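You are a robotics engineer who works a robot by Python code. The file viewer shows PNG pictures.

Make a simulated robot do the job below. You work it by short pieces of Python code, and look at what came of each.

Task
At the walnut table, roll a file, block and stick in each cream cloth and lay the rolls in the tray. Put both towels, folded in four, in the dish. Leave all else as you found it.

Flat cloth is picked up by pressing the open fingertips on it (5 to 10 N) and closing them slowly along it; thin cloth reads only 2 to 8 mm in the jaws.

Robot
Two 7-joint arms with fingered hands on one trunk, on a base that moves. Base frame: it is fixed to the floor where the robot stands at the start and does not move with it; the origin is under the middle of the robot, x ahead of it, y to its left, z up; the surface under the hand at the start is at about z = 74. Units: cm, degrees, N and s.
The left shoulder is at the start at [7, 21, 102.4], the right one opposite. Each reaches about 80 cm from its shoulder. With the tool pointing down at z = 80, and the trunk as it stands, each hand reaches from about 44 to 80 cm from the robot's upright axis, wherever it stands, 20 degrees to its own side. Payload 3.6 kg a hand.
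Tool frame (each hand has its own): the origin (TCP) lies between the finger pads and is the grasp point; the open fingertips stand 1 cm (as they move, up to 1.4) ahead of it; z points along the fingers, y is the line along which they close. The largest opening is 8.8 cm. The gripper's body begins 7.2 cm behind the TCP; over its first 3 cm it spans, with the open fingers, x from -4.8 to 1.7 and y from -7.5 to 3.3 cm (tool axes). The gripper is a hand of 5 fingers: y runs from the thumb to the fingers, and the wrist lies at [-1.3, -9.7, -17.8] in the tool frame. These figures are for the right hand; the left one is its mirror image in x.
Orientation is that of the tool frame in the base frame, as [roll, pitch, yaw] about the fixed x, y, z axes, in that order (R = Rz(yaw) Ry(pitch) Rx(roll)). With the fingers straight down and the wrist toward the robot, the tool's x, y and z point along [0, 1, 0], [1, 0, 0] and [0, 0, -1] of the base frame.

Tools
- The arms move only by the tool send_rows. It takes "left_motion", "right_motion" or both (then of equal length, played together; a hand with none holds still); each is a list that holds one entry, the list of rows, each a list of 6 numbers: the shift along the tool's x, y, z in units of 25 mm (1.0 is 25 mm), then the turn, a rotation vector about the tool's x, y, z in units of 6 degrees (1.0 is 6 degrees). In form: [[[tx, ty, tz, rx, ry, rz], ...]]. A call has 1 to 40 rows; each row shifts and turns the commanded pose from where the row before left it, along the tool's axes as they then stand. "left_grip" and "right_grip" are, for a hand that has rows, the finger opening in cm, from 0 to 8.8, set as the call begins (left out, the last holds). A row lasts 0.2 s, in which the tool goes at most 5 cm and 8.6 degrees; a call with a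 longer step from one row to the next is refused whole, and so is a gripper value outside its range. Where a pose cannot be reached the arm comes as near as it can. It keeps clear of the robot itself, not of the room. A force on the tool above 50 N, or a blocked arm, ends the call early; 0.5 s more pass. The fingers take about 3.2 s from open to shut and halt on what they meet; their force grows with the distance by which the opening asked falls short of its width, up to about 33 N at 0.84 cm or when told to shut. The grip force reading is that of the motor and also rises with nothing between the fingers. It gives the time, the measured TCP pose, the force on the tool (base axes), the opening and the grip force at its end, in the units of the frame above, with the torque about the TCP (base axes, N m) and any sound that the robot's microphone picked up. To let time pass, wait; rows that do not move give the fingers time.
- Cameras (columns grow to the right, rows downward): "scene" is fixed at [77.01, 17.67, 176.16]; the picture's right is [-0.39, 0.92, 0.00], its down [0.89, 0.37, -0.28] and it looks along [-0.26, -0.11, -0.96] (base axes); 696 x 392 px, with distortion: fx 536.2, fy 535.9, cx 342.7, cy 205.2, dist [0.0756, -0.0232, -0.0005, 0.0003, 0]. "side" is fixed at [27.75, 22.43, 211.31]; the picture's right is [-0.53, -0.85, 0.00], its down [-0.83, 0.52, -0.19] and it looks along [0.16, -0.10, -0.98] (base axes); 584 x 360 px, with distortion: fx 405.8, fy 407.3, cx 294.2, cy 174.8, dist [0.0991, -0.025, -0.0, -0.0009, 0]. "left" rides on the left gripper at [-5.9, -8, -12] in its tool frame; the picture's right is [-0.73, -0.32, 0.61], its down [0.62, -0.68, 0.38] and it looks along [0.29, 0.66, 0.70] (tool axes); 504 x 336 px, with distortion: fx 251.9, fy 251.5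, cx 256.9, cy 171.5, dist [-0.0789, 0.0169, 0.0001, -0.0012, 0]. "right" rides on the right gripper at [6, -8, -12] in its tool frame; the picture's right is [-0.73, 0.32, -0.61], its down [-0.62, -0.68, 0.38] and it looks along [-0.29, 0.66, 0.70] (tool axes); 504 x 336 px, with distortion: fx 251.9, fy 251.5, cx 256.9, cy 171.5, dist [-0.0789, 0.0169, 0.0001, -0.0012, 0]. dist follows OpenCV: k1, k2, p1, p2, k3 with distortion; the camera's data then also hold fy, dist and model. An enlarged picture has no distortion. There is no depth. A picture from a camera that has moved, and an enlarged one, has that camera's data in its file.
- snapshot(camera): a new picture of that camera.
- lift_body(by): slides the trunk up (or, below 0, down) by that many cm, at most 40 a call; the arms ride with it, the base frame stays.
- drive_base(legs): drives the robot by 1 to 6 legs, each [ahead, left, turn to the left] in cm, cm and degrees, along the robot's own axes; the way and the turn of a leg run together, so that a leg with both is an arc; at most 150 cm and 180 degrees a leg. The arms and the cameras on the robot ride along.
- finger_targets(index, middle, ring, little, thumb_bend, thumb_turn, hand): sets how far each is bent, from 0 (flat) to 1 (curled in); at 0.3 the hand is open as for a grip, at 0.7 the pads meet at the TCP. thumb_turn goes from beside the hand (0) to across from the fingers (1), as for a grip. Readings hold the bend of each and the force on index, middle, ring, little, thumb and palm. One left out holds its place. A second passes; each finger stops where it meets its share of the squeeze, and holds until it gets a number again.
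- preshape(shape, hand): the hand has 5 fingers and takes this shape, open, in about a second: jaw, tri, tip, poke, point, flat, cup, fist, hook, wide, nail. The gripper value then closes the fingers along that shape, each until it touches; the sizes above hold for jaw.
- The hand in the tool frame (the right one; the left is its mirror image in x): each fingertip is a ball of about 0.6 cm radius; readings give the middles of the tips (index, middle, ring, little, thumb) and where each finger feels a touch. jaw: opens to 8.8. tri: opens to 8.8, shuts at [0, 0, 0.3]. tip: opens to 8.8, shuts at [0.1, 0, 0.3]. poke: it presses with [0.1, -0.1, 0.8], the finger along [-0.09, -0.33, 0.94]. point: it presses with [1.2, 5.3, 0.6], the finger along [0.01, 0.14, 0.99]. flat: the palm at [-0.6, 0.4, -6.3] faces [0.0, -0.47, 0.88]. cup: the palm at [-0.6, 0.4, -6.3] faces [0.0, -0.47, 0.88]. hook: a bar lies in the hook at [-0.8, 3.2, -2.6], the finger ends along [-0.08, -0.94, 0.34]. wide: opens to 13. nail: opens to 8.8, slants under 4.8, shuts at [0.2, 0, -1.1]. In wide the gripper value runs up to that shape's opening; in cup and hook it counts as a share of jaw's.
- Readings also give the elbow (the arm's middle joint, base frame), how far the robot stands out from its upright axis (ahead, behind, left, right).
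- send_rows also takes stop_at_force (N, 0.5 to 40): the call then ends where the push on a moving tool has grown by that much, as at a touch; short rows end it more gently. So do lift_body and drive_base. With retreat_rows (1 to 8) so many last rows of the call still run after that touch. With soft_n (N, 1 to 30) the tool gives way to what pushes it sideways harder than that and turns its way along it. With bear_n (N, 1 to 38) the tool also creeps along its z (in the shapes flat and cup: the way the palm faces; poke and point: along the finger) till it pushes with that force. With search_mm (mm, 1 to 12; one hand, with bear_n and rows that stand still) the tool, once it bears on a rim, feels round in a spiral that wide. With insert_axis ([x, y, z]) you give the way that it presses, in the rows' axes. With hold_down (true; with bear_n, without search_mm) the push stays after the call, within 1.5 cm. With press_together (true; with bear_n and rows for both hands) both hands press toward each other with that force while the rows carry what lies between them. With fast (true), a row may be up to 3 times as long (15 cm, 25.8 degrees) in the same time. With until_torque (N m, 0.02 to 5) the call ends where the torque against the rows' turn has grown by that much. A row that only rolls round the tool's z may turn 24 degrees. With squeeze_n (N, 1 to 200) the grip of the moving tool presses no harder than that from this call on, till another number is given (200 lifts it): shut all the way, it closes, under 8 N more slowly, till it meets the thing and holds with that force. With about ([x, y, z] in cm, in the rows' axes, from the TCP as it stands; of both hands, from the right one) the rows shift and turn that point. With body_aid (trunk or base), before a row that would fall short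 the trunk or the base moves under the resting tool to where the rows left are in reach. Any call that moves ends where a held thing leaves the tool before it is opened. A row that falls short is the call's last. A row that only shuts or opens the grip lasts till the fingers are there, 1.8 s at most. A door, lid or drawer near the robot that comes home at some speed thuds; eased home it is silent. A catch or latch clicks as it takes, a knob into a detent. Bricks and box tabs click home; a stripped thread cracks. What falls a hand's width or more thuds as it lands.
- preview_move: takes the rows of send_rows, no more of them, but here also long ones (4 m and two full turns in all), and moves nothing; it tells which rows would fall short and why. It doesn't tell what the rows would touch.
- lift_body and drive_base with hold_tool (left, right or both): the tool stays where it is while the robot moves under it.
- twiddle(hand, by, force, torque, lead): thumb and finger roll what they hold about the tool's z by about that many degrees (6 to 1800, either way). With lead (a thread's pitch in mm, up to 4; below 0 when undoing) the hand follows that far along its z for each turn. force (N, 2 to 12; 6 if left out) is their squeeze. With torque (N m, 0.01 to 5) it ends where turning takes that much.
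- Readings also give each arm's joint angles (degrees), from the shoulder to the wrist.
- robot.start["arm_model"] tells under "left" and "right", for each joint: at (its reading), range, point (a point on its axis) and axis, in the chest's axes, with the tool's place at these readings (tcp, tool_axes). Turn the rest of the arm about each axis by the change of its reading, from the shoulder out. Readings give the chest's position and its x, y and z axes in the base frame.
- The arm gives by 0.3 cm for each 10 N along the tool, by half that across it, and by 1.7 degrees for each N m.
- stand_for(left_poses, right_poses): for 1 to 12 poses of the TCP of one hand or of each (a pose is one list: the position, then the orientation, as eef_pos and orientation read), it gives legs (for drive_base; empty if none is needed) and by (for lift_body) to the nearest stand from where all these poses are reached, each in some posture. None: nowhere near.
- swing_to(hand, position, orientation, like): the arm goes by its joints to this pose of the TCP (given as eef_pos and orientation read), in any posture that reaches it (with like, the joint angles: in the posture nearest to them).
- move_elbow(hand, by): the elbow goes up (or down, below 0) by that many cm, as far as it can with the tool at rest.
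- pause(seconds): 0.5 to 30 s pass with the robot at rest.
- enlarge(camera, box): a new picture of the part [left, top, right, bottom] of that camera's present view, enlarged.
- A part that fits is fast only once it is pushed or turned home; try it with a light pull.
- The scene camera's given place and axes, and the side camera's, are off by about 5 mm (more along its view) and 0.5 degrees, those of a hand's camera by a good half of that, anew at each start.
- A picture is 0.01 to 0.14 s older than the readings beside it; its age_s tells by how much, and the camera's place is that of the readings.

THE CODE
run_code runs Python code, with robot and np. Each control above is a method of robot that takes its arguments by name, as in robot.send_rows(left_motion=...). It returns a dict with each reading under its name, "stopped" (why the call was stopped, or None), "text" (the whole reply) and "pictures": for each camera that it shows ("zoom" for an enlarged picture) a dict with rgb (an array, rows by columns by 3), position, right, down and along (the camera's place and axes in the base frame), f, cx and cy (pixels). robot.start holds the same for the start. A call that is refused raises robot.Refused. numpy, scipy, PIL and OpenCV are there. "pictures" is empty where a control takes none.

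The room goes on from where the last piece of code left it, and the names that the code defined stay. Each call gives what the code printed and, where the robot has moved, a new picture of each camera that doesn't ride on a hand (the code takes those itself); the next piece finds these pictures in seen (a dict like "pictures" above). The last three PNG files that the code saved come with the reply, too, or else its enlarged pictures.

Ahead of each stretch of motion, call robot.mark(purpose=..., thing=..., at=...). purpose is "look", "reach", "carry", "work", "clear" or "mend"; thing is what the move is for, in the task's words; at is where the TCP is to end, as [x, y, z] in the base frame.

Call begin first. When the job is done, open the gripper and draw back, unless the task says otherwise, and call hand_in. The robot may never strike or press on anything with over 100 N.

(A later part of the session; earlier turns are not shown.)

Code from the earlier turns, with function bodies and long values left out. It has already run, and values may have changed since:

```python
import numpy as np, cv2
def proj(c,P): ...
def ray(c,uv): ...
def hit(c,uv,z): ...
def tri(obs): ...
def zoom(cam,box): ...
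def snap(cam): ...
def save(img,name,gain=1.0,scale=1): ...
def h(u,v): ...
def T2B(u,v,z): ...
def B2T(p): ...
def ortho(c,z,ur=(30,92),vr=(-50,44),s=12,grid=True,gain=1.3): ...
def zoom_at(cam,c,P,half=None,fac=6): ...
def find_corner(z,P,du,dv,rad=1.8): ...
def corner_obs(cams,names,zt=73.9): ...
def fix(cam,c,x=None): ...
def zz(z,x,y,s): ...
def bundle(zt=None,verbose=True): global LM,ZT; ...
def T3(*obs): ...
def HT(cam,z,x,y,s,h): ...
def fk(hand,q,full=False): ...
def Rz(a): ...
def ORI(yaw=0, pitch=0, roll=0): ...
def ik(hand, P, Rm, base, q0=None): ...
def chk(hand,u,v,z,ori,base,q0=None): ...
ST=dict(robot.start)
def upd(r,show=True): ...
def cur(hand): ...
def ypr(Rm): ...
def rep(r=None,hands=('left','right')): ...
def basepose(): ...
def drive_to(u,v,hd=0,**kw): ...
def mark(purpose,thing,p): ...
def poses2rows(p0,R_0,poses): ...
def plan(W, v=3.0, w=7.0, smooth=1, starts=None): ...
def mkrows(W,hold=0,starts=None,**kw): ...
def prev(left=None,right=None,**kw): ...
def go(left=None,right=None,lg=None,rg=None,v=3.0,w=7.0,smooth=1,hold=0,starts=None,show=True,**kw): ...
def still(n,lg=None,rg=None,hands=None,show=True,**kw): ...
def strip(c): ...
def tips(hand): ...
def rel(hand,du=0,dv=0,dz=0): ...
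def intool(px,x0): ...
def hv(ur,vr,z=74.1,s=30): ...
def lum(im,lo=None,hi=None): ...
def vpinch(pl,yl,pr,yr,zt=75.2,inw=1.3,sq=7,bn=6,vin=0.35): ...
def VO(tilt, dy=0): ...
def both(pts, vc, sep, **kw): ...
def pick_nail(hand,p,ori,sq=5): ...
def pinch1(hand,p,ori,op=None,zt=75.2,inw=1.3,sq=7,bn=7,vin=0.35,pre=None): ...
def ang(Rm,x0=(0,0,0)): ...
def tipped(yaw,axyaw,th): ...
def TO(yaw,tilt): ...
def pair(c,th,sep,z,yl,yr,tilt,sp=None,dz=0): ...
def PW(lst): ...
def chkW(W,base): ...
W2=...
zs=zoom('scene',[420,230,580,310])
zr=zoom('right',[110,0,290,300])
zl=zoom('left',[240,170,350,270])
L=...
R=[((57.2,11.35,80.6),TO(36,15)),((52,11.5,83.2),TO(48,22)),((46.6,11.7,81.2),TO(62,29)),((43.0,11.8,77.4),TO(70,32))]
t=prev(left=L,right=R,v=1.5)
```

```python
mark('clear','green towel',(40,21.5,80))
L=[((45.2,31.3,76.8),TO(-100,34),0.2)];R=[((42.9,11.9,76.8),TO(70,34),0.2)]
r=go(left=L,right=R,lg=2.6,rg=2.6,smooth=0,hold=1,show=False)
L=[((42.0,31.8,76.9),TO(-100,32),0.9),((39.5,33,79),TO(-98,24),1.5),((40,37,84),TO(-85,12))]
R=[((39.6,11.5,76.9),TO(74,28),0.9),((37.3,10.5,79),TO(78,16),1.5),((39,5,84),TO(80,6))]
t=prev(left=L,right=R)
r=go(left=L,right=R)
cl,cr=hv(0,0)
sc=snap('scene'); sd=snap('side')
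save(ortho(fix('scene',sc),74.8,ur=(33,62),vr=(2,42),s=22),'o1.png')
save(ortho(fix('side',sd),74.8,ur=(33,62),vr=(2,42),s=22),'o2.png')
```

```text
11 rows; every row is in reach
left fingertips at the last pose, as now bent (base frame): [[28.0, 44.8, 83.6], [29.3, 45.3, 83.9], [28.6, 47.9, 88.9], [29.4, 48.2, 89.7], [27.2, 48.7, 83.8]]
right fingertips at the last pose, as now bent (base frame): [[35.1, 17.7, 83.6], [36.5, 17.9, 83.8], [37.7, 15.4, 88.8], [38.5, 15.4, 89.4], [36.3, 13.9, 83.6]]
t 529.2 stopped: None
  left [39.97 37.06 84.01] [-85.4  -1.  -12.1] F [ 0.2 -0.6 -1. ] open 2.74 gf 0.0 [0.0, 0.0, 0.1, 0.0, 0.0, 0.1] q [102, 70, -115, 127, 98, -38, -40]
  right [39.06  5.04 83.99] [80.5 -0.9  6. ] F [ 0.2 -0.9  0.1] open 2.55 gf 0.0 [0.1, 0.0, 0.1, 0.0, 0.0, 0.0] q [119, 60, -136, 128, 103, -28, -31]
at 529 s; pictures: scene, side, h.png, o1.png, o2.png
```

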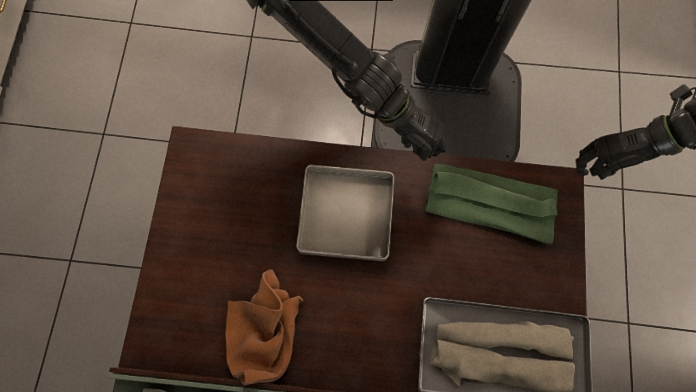

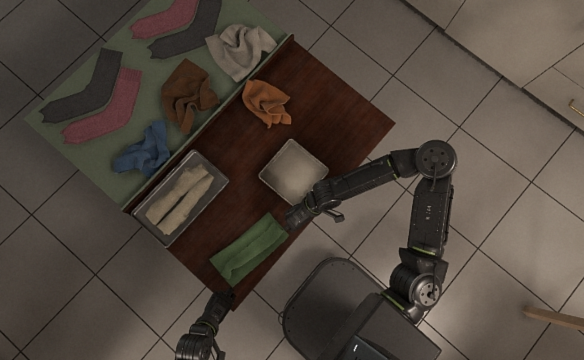

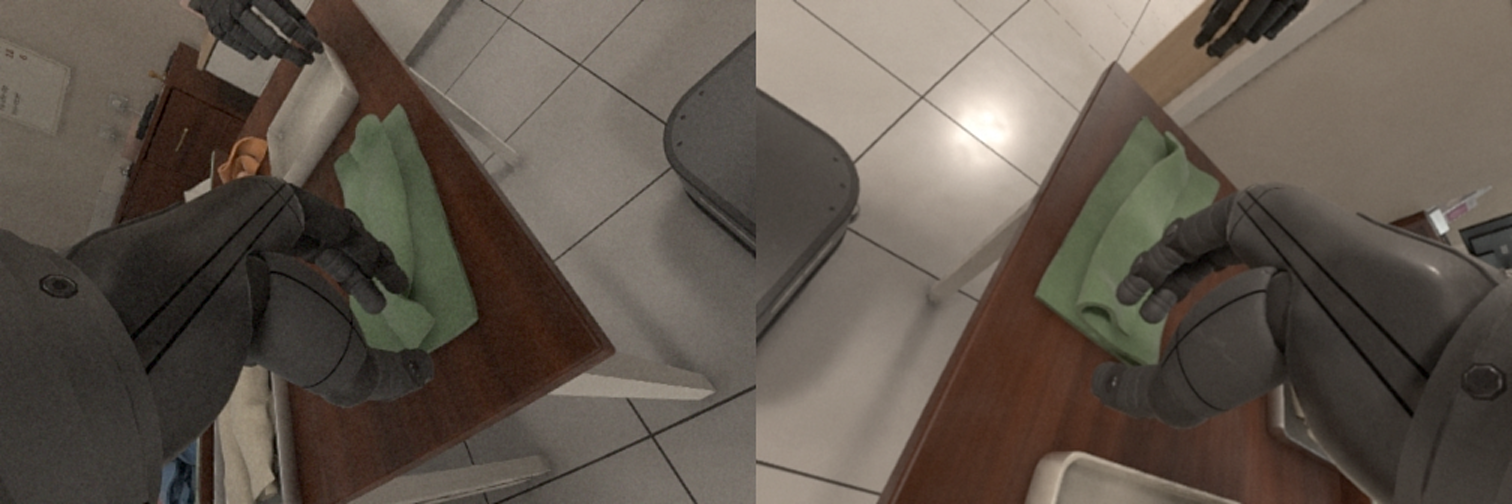

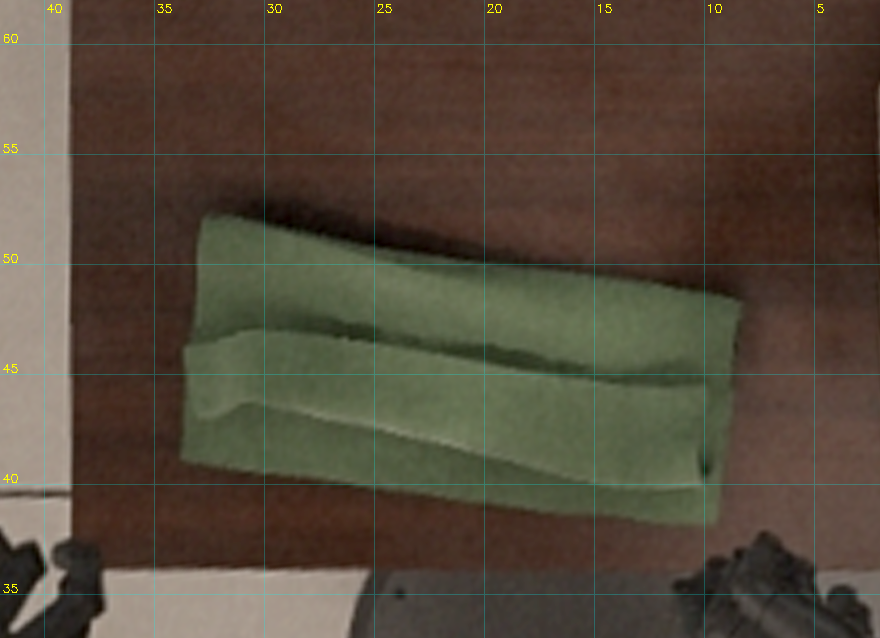

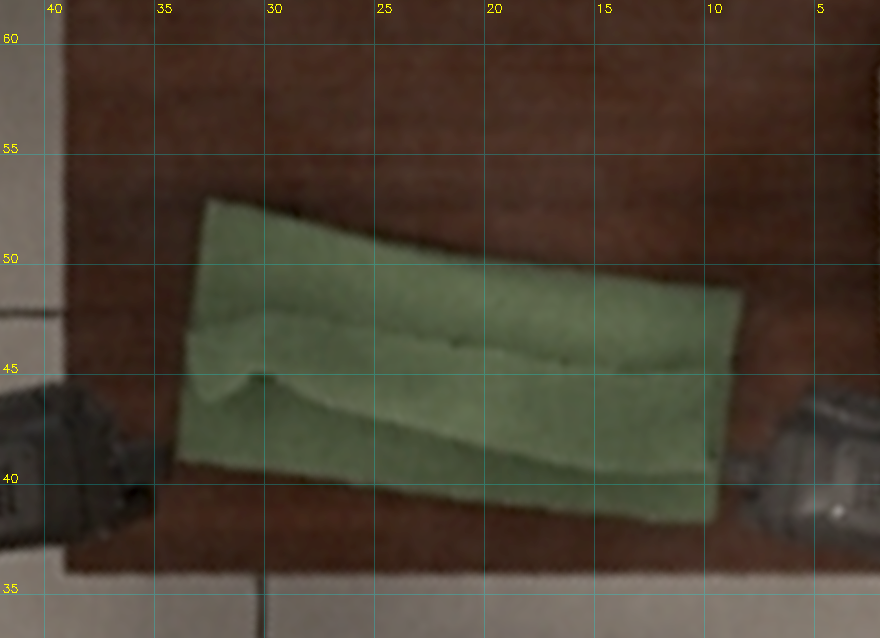

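```python
zs=zoom('scene',[415,150,570,255]);save(lum(zs['rgb']),'z1.png',1,1.8)
zr=zoom('right',[175,150,285,260]);save(lum(zr['rgb']),'z2.png',1,2.0)
zr2=zoom('right',[225,70,315,160]);zl=zoom('left',[215,60,335,250])
a=lum(zr2['rgb']);b=lum(zl['rgb']);save(np.hstack([a,b]) if a.shape[0]==b.shape[0] else a,'z3.png',1,2)
```

```text
at 529 s; pictures: z1.png, z2.png
```

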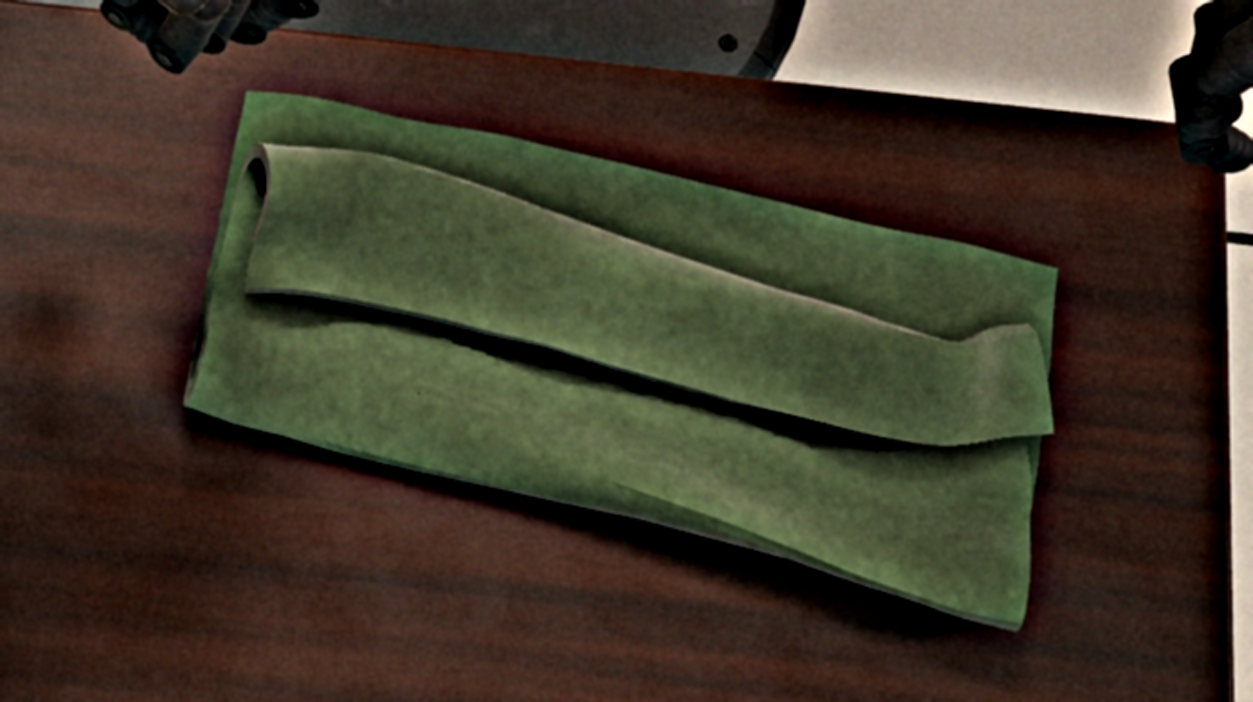

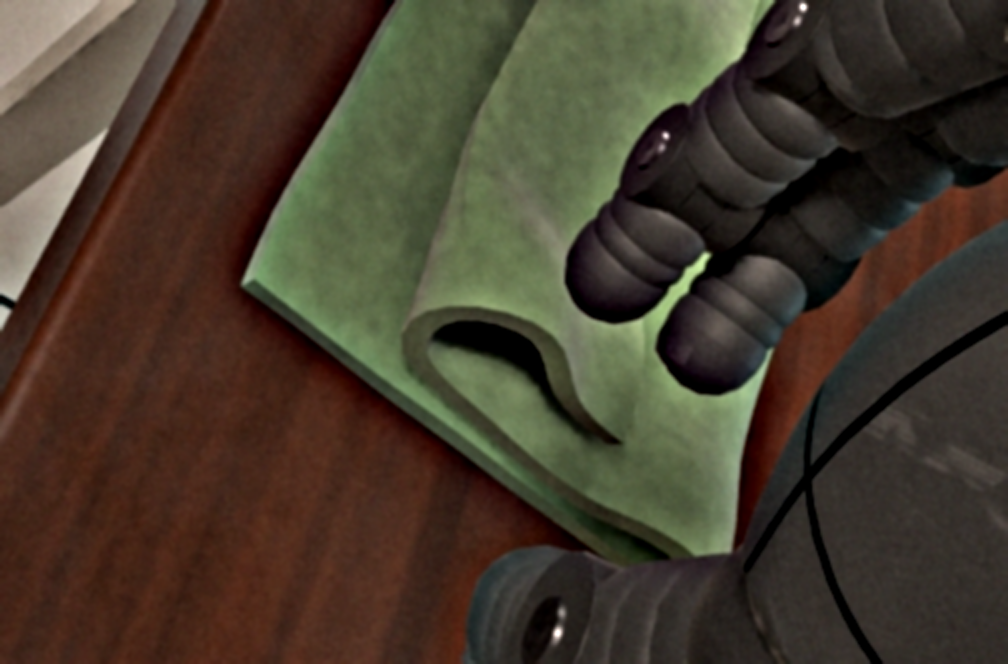

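```python
mark('mend','green towel',(41.8,31,75.3))
L=[((41.6,32.5,80.5),(-95,0,-10)),((41.8,31.0,77.6),(-97,0,-10),1.4)]
R=[((39.2,10.5,80.5),(83,0,9)),((39.4,12.1,77.6),(83,0,10),1.4)]
t=prev(left=L,right=R)
if t['text'].startswith('every'):
    r=go(left=L,right=R)
    print(tips('left'),tips('right'))
    cl,cr=hv(0,0)
```

```text
7 rows; every row is in reach
left fingertips at the last pose, as now bent (base frame): [[31.1, 39.6, 77.2], [32.4, 39.8, 77.4], [32.5, 42.4, 82.5], [33.3, 42.6, 83.2], [31.1, 43.5, 77.4]]
right fingertips at the last pose, as now bent (base frame): [[33.4, 24.5, 77.1], [34.8, 24.7, 77.4], [35.7, 22.4, 82.6], [36.5, 22.4, 83.2], [34.7, 20.8, 77.3]]
t 531.2 stopped: None
  left [41.89 30.99 77.58] [-96.9  -0.3  -9.8] F [ 0.3  0.2 -0.1] open 2.74 gf 0.0 [0.0, 0.1, 0.1, 0.0, 0.0, 0.0] q [91, 52, -114, 114, 103, -34, -52]
  right [39.4  12.11 77.6 ] [82.7  0.1  9.8] F [ 0.5 -0.3 -0.1] open 2.55 gf 0.0 [0.1, 0.0, 0.1, 0.1, 0.0, 0.1] q [97, 48, -124, 125, 65, -27, 2]
[[41.01203988 29.14880886 77.17349089]
 [42.36374053 29.0280166  77.4278815 ]
 [43.25016525 31.40535417 82.48067452]
 [44.02134774 31.46783156 83.26033736]
 [42.12894201 32.91330565 77.32838951]] [[39.07049943 14.10564691 77.15098912]
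 [40.38447632 13.95746839 77.36918139]
 [40.54775396 11.3141312  82.59471571]
 [41.4118903  11.204207   83.19169564]
 [39.20327331 10.12665223 77.33906489]]
at 531 s; pictures: scene, side, h.png
```

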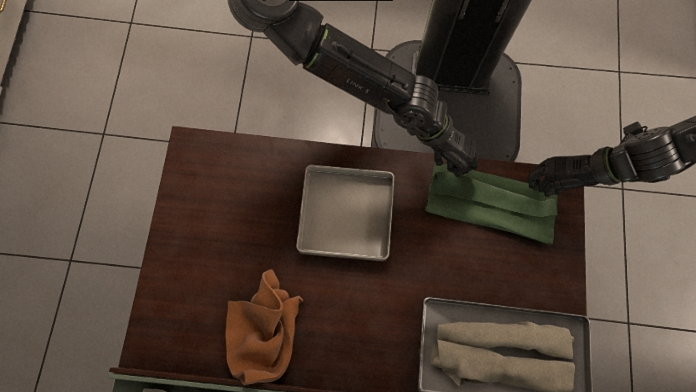

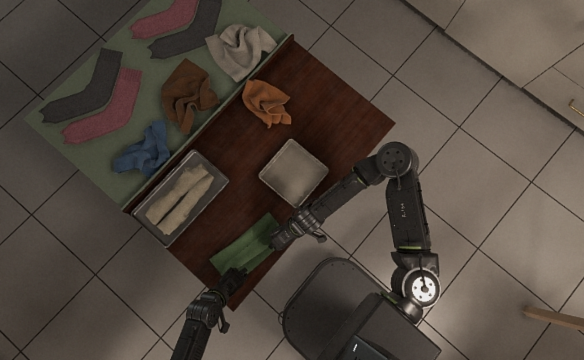

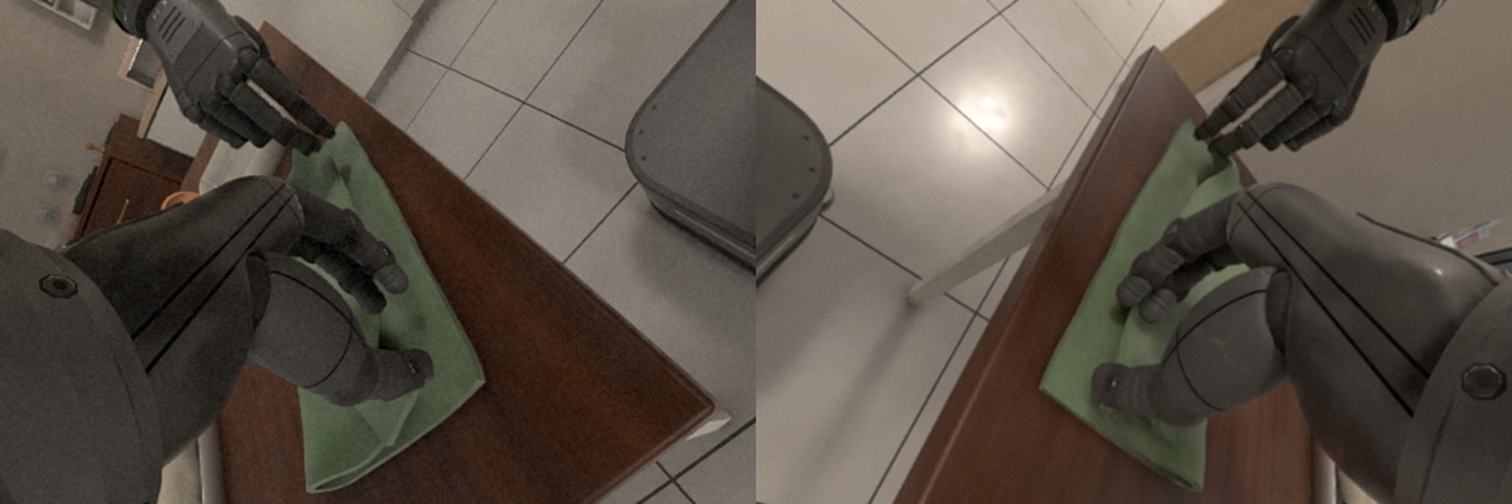

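```python
for x,y in [(484,381),(466,335),(443,295),(420,393)]: print('L',HT('left',cl,x,y,1.5,74.3))
for x,y in [(1041,386),(1060,345),(1085,300)]: print('R',HT('right',cr,x-756,y,1.5,74.3))
print('loop',HT('right',cr,1122-756,335,1.5,75.6))
```

```text
L [41.48 34.1  74.3 ]
L [40.91 31.98 74.3 ]
L [40.65 29.53 74.3 ]
L [44.63 32.31 74.3 ]
R [38.48  9.44 74.3 ]
R [38.58 11.39 74.3 ]
R [38.91 14.   74.3 ]
loop [40.7  12.86 75.6 ]
at 531 s; pictures: none, as the robot has not moved
```

```python
def vpinch2(pl,ol,pr,orr,zt=75.4,inw=1.2,sq=9,bn=7,vin=0.35):
    r=go(left=[((pl[0],pl[1],zt),ol)],right=[((pr[0],pr[1],zt),orr)],v=1.0,show=False)
    r=still(3,hands=['left','right'],bear_n=bn)
    n=int(np.ceil(inw/vin))
    rows=[[0,inw/n/2.5,0,0,0,0]]*n+[[0.]*6]*4
    r=upd(robot.send_rows(left_motion=[rows],right_motion=[rows],left_grip=0,right_grip=0,bear_n=bn,squeeze_n=sq))
    print(ST['left_fingertips'],ST['right_fingertips'])
    return r
vpinch2((42.0,31.15),(-97,0,-10),(39.6,12.1),(83,0,10))
pl,_=cur('left');pr,_=cur('right')
r=go(left=[((pl[0],pl[1],78.5),(-97,0,-10))],right=[((pr[0],pr[1],78.5),(83,0,10))],v=1.0,smooth=0)
print(ST['left_fingertips'],ST['right_fingertips'])
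cl,cr=hv(0,0)
```

```text
t 534.1 stopped: None
  left [42.06 31.04 75.26] [-96.9  -0.1 -10.1] F [-1.7 -0.1  5. ] open 2.7 gf 0.0 [0.0, 0.1, 0.0, 0.1, 0.0, 0.0] q [89, 51, -116, 112, 102, -31, -54]
  right [39.6  12.13 75.38] [83.2 -0.3 10.3] F [ 1.  -0.6  5.9] open 2.52 gf 0.1 [0.0, 0.0, 0.1, 0.0, 0.1, 0.1] q [93, 47, -124, 122, 61, -25, 2]
t 536.4 stopped: None
  left [41.94 29.8  75.36] [-96.9  -0.1 -10.3] F [ 0.  -2.3  7.8] open 0.0 gf 8.6 [0.0, 0.1, 0.0, 0.0, 0.0, 0.0] q [89, 49, -116, 112, 100, -30, -50]
  right [39.81 13.38 75.35] [83.2 -0.3 10.3] F [2.2 2.1 6.3] open 0.0 gf 9.1 [0.0, 0.0, 0.0, 0.0, 0.1, 0.0] q [92, 45, -122, 122, 60, -26, 4]
[[-0.74, 0.38, 0.39], [0.54, 0.64, 0.48], [2.11, -0.63, -5.19], [3.04, -0.72, -5.59], [0.02, -0.82, 0.46]] [[0.73, 0.18, 0.32], [-0.78, 0.33, 0.29], [-2.13, -0.62, -5.11], [-2.95, -0.7, -5.66], [0.04, 0.02, 0.23]]
t 537.9 stopped: None
  left [41.93 29.92 78.17] [-96.9   0.1 -10.1] F [ 0.3 -0.2 -1. ] open 0.0 gf 8.8 [0.0, 0.0, 0.0, 0.1, 0.0, 0.0] q [92, 51, -115, 115, 101, -34, -48]
  right [39.81 13.22 78.23] [83.2  0.4  9.9] F [ 0.7 -0.7  0.7] open 0.0 gf 3.1 [0.0, 0.0, 0.0, 0.1, 0.0, 0.0] q [97, 46, -122, 124, 67, -28, 2]
[[-0.8, 0.32, 0.47], [0.8, 0.58, 0.5], [2.08, -0.37, -5.44], [3.14, -0.49, -6.04], [0.05, -0.8, 0.41]] [[0.81, 0.16, 0.42], [-0.73, 0.31, 0.38], [-2.14, -0.54, -5.18], [-3.15, -0.65, -5.66], [-0.01, -0.31, 0.14]]
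at 538 s; pictures: scene, side, h.png
```

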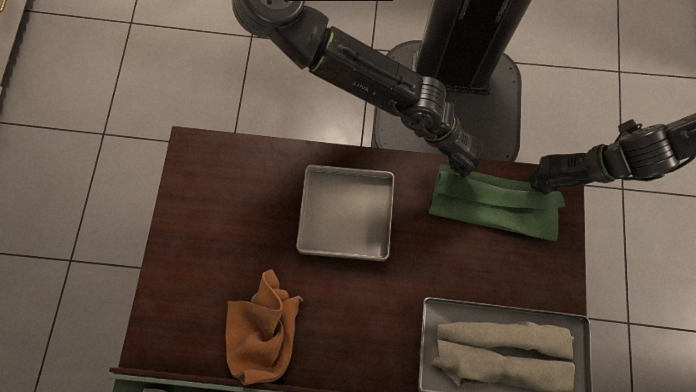

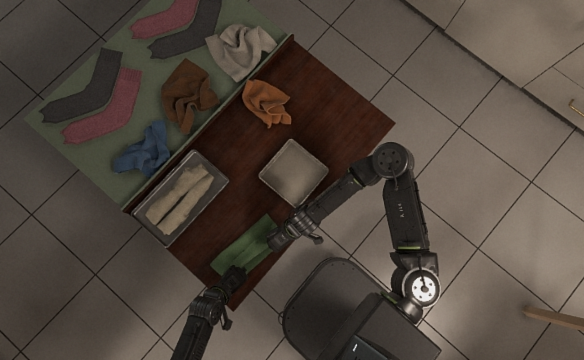

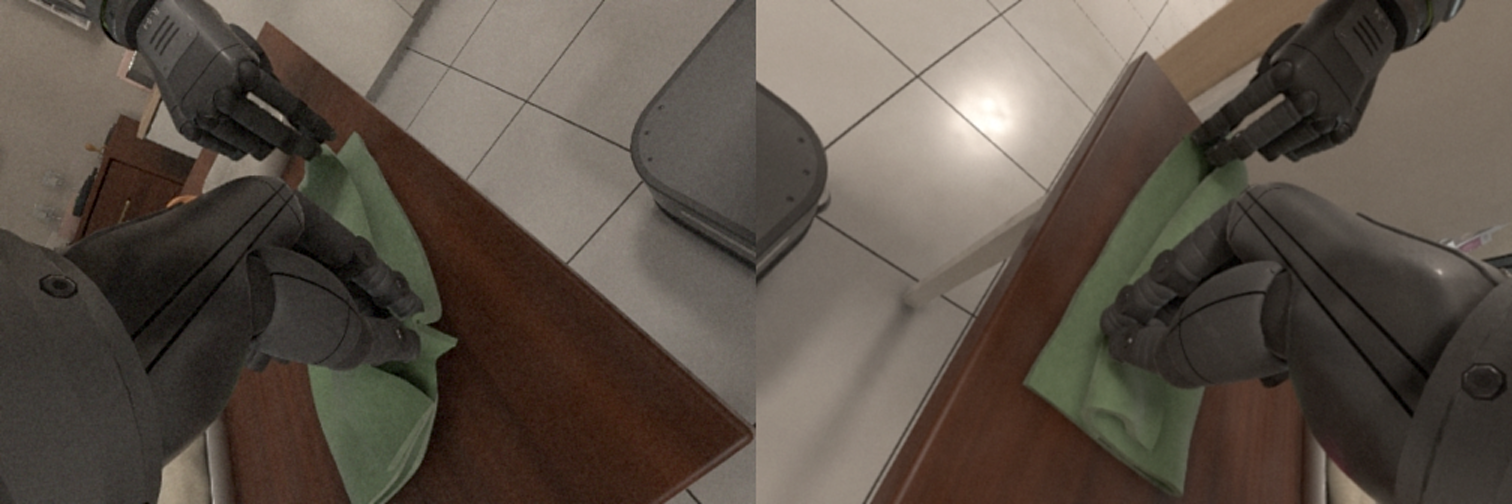

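```python
for x,y in [(1026,383),(1055,330),(1090,265),(1075,416)]: print('R',HT('right',cr,x-756,y,1.5,74.3))
print('loop',HT('right',cr,1088-756,405,1.5,75.4),HT('right',cr,1102-756,360,1.5,75.4))
print(T3(('left',cl,356,131,1.5),('right',cr,1025-756,384,1.5)))
zr=zoom('right',[165,190,295,336]);save(lum(zr['rgb']),'z2.png',1,2.0)
```

```text
R [38.56 10.51 74.3 ]
R [38.8  13.21 74.3 ]
R [39.13 17.35 74.3 ]
R [41.47 10.26 74.3 ]
loop [41.16 10.64 75.4 ] [41.09 12.75 75.4 ]
(array([38.48, 10.48, 74.2 ]), [0.7, 1.4])
at 538 s; pictures: z2.png
```

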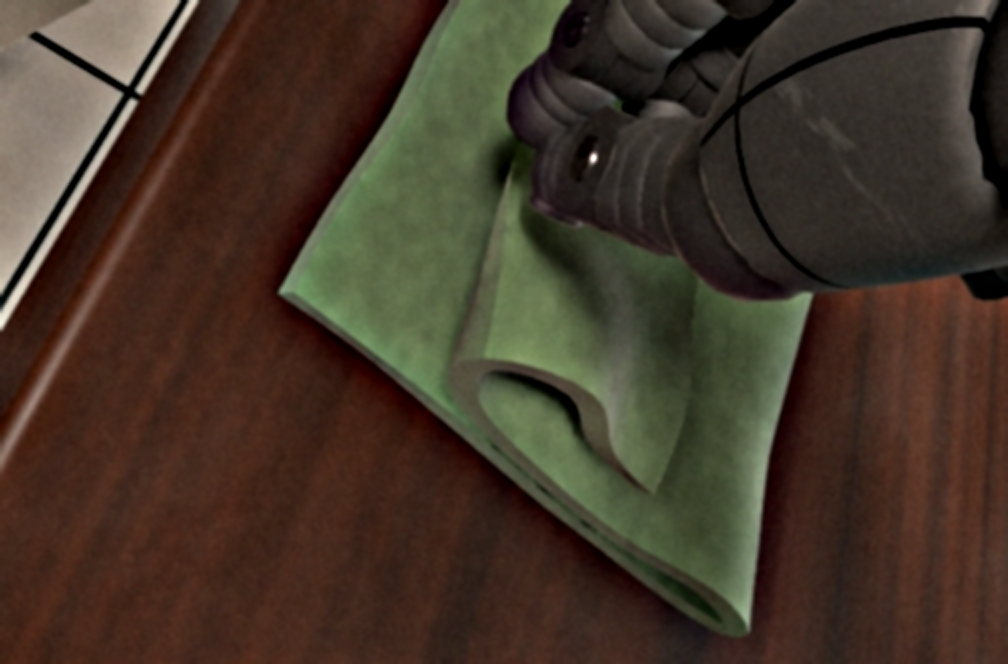

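```python
go(right=[((39.9,13.3,77.2),(85,-3,10),0.3)],rg=3.0,hold=1,smooth=0,show=False)
r=pinch1('right',(39.9,13.3),(85,-3,10),zt=75.4,bn=9,inw=0.9,sq=9)
pr,_=cur('right')
r=go(right=[((pr[0],pr[1],78.4),(84,0,10))],v=1.0,smooth=0)
print(ST['left_fingertips'],ST['right_fingertips'])
cl,cr=hv(0,0)
```

```text
t 542.8 stopped: None
  right [39.9  13.36 75.34] [84.7 -3.1 10.2] F [ 0.3 -1.1  7.9] open 2.96 gf 0.1 [0.0, 0.0, 0.0, 0.0, 0.0, 0.0] q [92, 46, -122, 121, 64, -22, -2]
t 544.9 stopped: None
  left [41.89 29.91 78.18] [-96.9   0.  -10.1] F [ 0.  -1.  -1.3] open 0.0 gf 8.9 [0.0, 0.1, 0.0, 0.0, 0.1, 0.1] q [92, 51, -115, 115, 101, -34, -48]
  right [40.   14.33 75.34] [84.8 -3.3 10.2] F [2.2 1.3 7.4] open 0.22 gf 8.8 [0.0, 0.0, 0.0, 0.0, 0.0, 0.0] q [90, 45, -121, 120, 62, -23, 0]
[[0.71, 0.4, 0.32], [-0.72, 0.73, 0.22], [-2.11, -0.63, -4.99], [-3.02, -0.64, -5.4], [-0.1, -0.96, 0.32]]
t 546.4 stopped: None
  right [40.02 14.27 78.12] [84.3  0.1  9.7] F [ 0.9  0.6 -0.4] open 0.15 gf 8.8 [0.0, 0.0, 0.1, 0.1, 0.1, 0.1] q [96, 44, -121, 123, 68, -28, 0]
[[-0.7, 0.38, 0.35], [0.8, 0.58, 0.5], [2.08, -0.37, -5.44], [3.14, -0.49, -6.04], [0.05, -0.8, 0.41]] [[0.71, 0.4, 0.32], [-0.63, 0.65, 0.31], [-2.09, -0.38, -5.52], [-3.05, -0.36, -5.92], [-0.1, -0.96, 0.32]]
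at 546 s; pictures: scene, side, h.png
```

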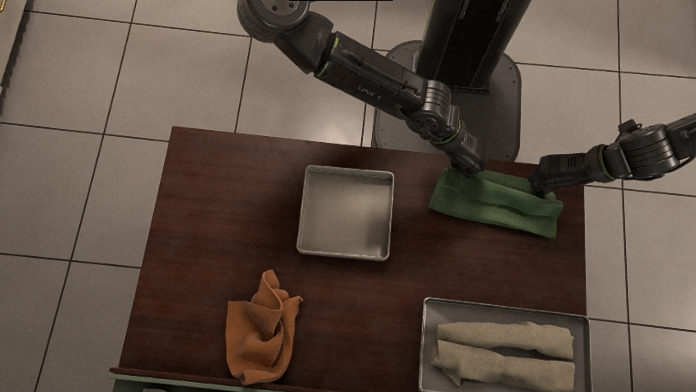

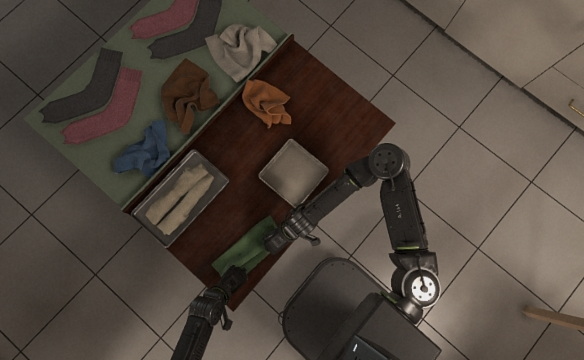

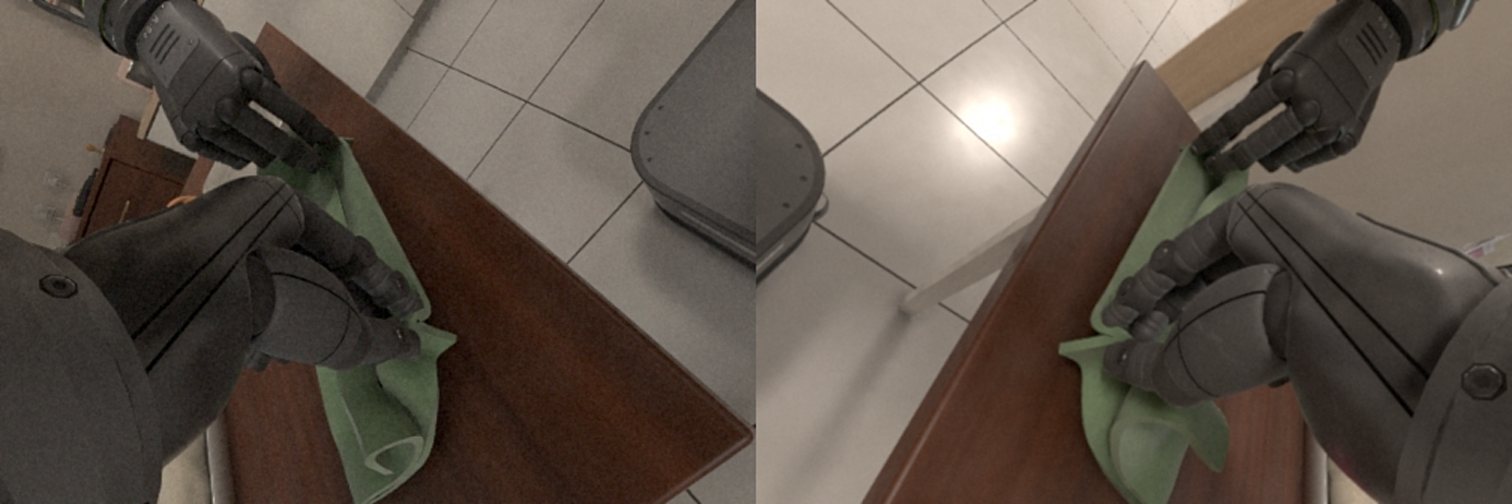

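```python
mark('work','green towel',(42,21.5,101))
W=both([(41.5,86,5,2.2,21.9),(41.5,95,0,None,21.6),(41.5,101,-5,None,21.5)],21.5,15.8)
t=prev(**W,v=2.8)
if t['text'].startswith('every'):
    r=go(**W,v=2.8)
    cl,cr=hv(0,0)
    zs=zoom('scene',[420,80,620,250]);save(lum(zs['rgb']),'z1.png',1,1.8)
```

```text
12 rows; every row is in reach
left fingertips at the last pose, as now bent (base frame): [[30.9, 39.3, 100.7], [32.4, 39.6, 100.5], [33.9, 41.0, 106.3], [34.9, 41.4, 106.7], [31.4, 40.7, 100.6]]
right fingertips at the last pose, as now bent (base frame): [[35.0, 25.0, 100.8], [36.4, 25.7, 100.7], [38.5, 25.2, 106.3], [39.5, 25.5, 106.6], [36.3, 23.9, 100.7]]
t 549.3 stopped: None
  left [ 41.63  29.34 101.06] [-90.1   0.    5.2] F [-0.3 -2.1 -0.5] open 0.0 gf 9.4 [0.1, 0.0, 0.0, 0.1, 0.0, 0.0] q [113, 49, -99, 107, 132, -65, -35]
  right [ 41.46  13.68 100.96] [89.8  0.2 -5. ] F [ 0.3 -0.1  0.2] open 0.11 gf 9.5 [0.0, 0.0, 0.0, 0.1, 0.0, 0.0] q [115, 44, -100, 108, 132, -62, -32]
at 549 s; pictures: scene, side, h.png, z1.png
```

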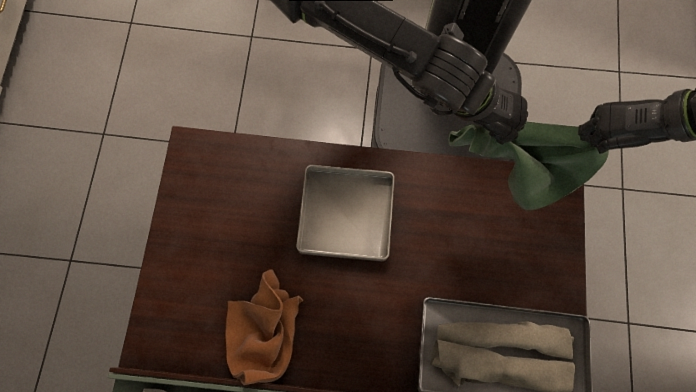

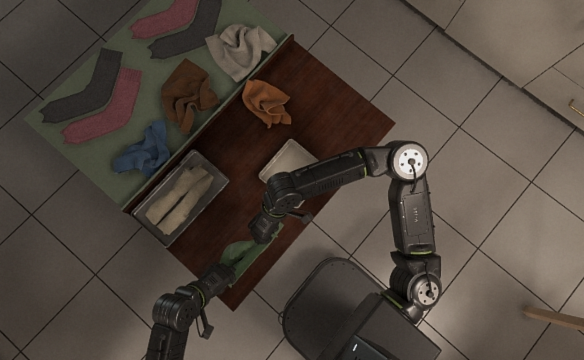

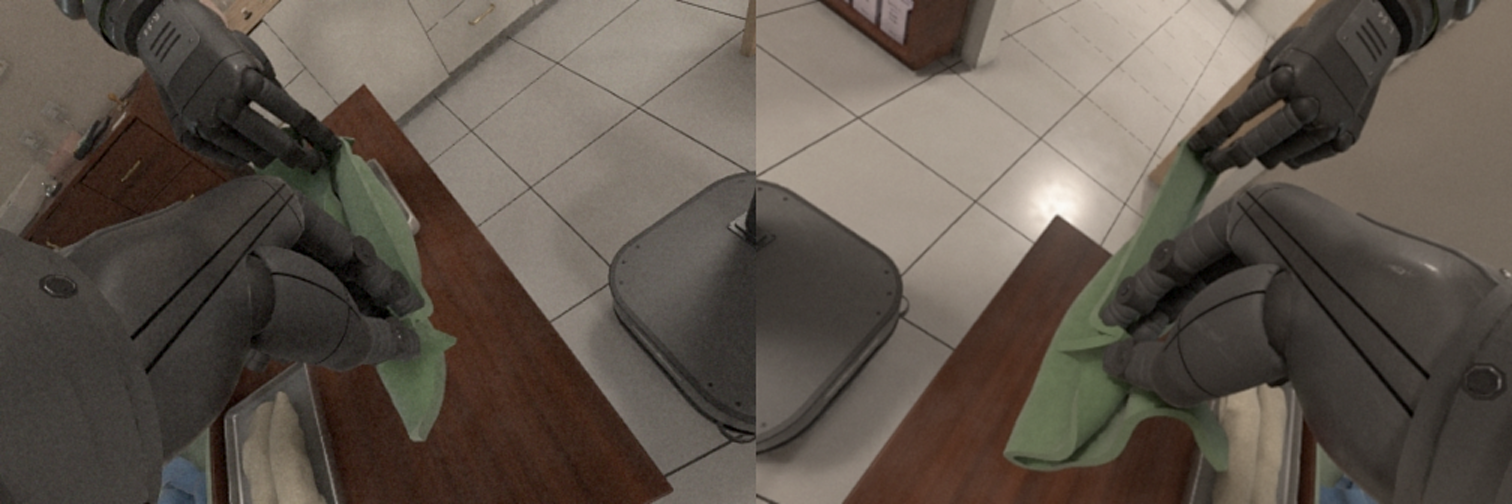

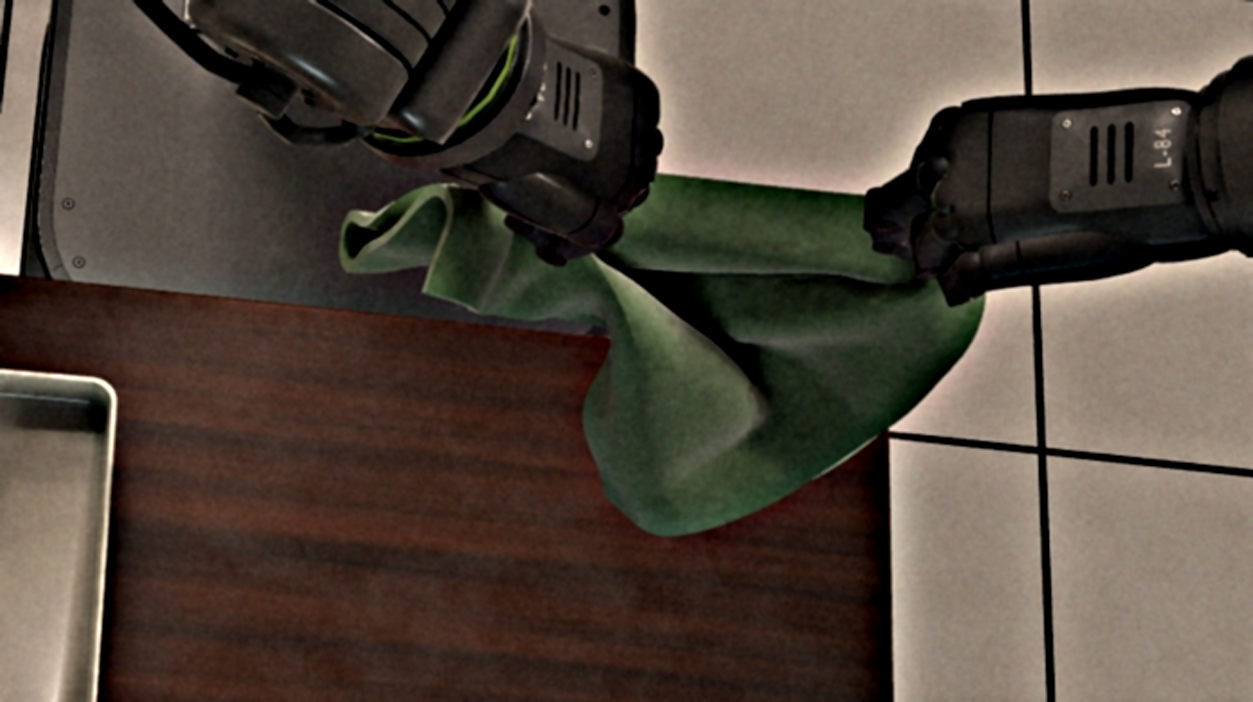

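```python
print(ST['right_bend'])
zl=zoom('left',[150,50,270,170]);save(lum(zl['rgb']),'z2.png',1,1.5)
mark('mend','green towel',(41.5,13.7,101))
r=upd(robot.finger_targets(hand='right',middle=0.5))
print(ST['right_bend'],ST['right_fingertips'])
cl,cr=hv(0,0)
zs=zoom('scene',[420,80,620,250]);save(lum(zs['rgb']),'z1.png',1,1.8)
```

```text
[0.7, 0.7, 1.0, 1.0, 0.68, 1.0]
t 550.8 stopped: None
  left [ 41.6   29.35 101.03] [-90.1   0.    5.2] F [-0.4 -2.1 -0.6] open 0.0 gf 8.8 [0.1, 0.1, 0.0, 0.1, 0.0, 0.1] q [113, 49, -99, 107, 132, -65, -35]
  right [ 41.47  13.68 100.96] [89.8  0.2 -5. ] F [ 0.2 -0.2  0.3] open 0.0 gf 0.0 [0.0, 0.0, 0.0, 0.0, 0.0, 0.0] q [115, 44, -100, 108, 132, -62, -32]
[0.69, 0.56, 1.0, 1.0, 0.73, 1.0] [[0.75, 0.43, 0.49], [-0.88, 2.2, 0.24], [-2.09, -0.38, -5.52], [-3.05, -0.36, -5.92], [-0.07, -0.46, 0.15]]
at 551 s; pictures: scene, side, z2.png, h.png, z1.png
```

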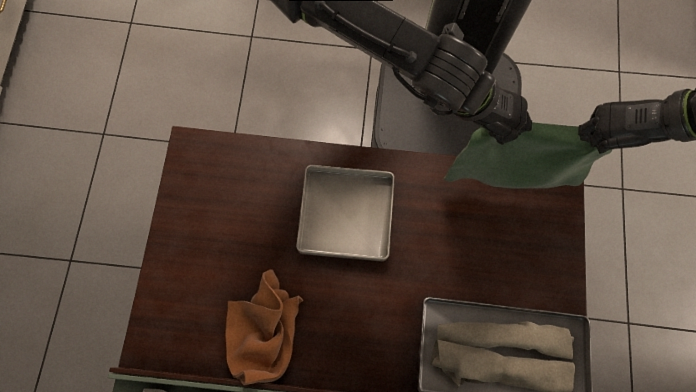

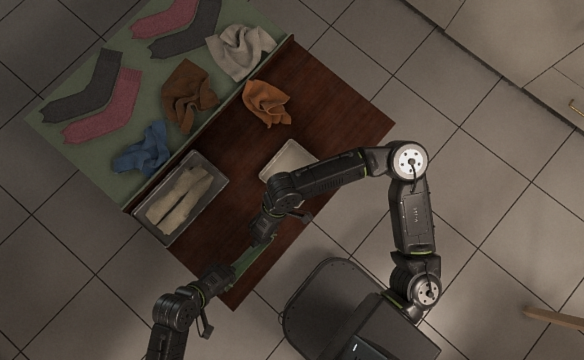

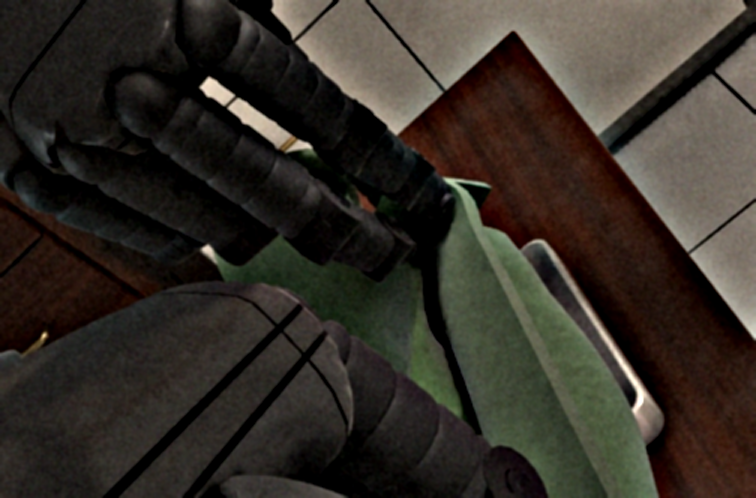

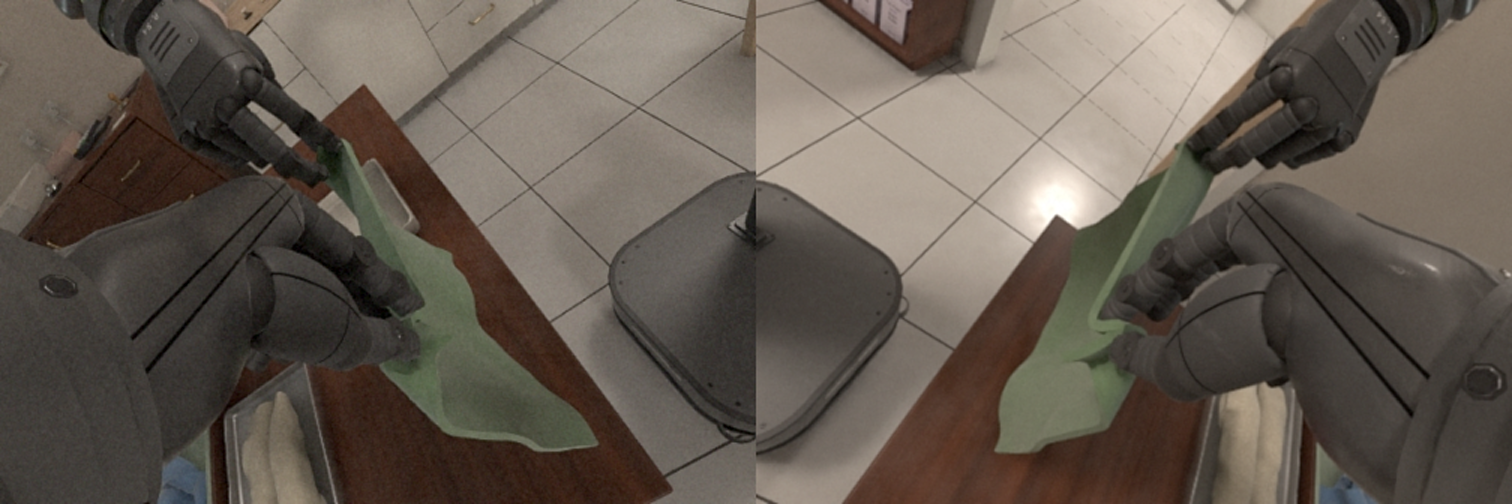

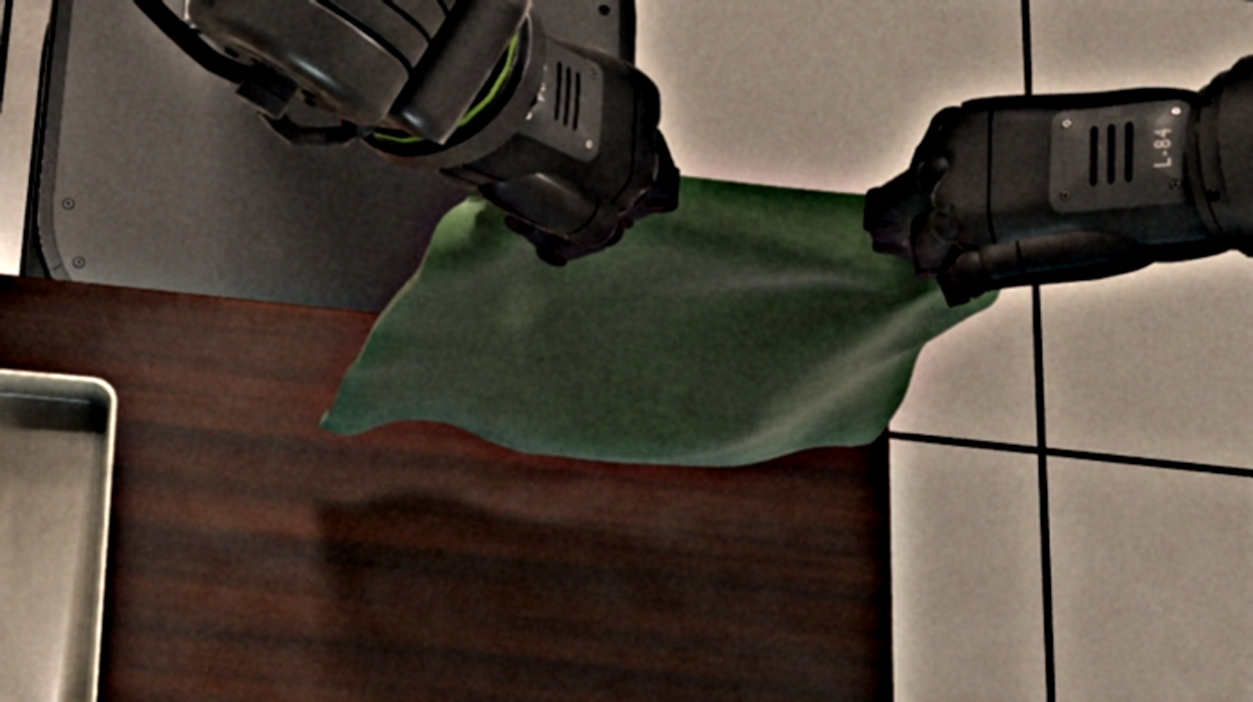

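```python
r=upd(robot.finger_targets(hand='right',middle=0.8))
print(ST['right_bend'],ST['right_fingertips'])
mark('work','green towel',(62,21.5,82.5))
W=both([(44.5,98.2,0),(51,93,6),(57,87.6,10),(62,82.8,12)],21.5,15.8)
t=prev(**W,v=2.2)
if t['text'].startswith('every'):
    r=go(**W,v=2.2)
    cl,cr=hv(0,0)
    sc=snap('scene'); sd=snap('side')
    save(ortho(fix('scene',sc),74.3,ur=(36,68),vr=(2,42),s=22),'o1.png')
    save(ortho(fix('side',sd),74.3,ur=(36,68),vr=(2,42),s=22),'o2.png')
```

```text
t 555.0 stopped: None
  left [ 41.61  29.35 101.03] [-90.1   0.    5.2] F [-0.3 -1.9 -0.1] open 0.0 gf 9.3 [0.0, 0.0, 0.1, 0.0, 0.1, 0.1] q [113, 49, -99, 107, 132, -65, -35]
  right [ 41.47  13.68 100.96] [89.8  0.2 -5. ] F [0.2 0.1 0.1] open 0.0 gf 0.0 [0.0, 0.0, 0.0, 0.0, 0.1, 0.1] q [115, 44, -100, 108, 132, -62, -32]
[0.69, 0.71, 1.0, 1.0, 0.72, 1.0] [[0.75, 0.43, 0.49], [-0.88, 0.91, -0.32], [-2.09, -0.38, -5.52], [-3.05, -0.36, -5.92], [-0.07, -0.46, 0.15]]
15 rows; every row is in reach
left fingertips at the last pose, as now bent (base frame): [[50.5, 45.2, 82.2], [52.1, 45.4, 82.5], [51.8, 46.4, 88.6], [52.6, 46.7, 89.3], [51.0, 46.6, 82.4]]
right fingertips at the last pose, as now bent (base frame): [[54.8, 30.9, 82.3], [56.1, 31.7, 83.3], [56.6, 30.5, 88.7], [57.5, 30.7, 89.3], [55.9, 30.2, 82.8]]
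t 559.7 stopped: None
  left [61.97 29.37 82.76] [-90.4   0.4 -11.8] F [-0.2 -1.   0.2] open 0.0 gf 8.9 [0.1, 0.0, 0.0, 0.0, 0.0, 0.1] q [88, 28, -100, 63, 123, -53, -72]
  right [62.02 13.56 82.87] [90.1  0.1 11.9] F [ 0.2  0.7 -0.6] open 0.0 gf 0.0 [0.1, 0.0, 0.0, 0.0, 0.1, 0.0] q [89, 25, -102, 63, 124, -50, -70]
at 560 s; pictures: scene, side, h.png, o1.png, o2.png
```

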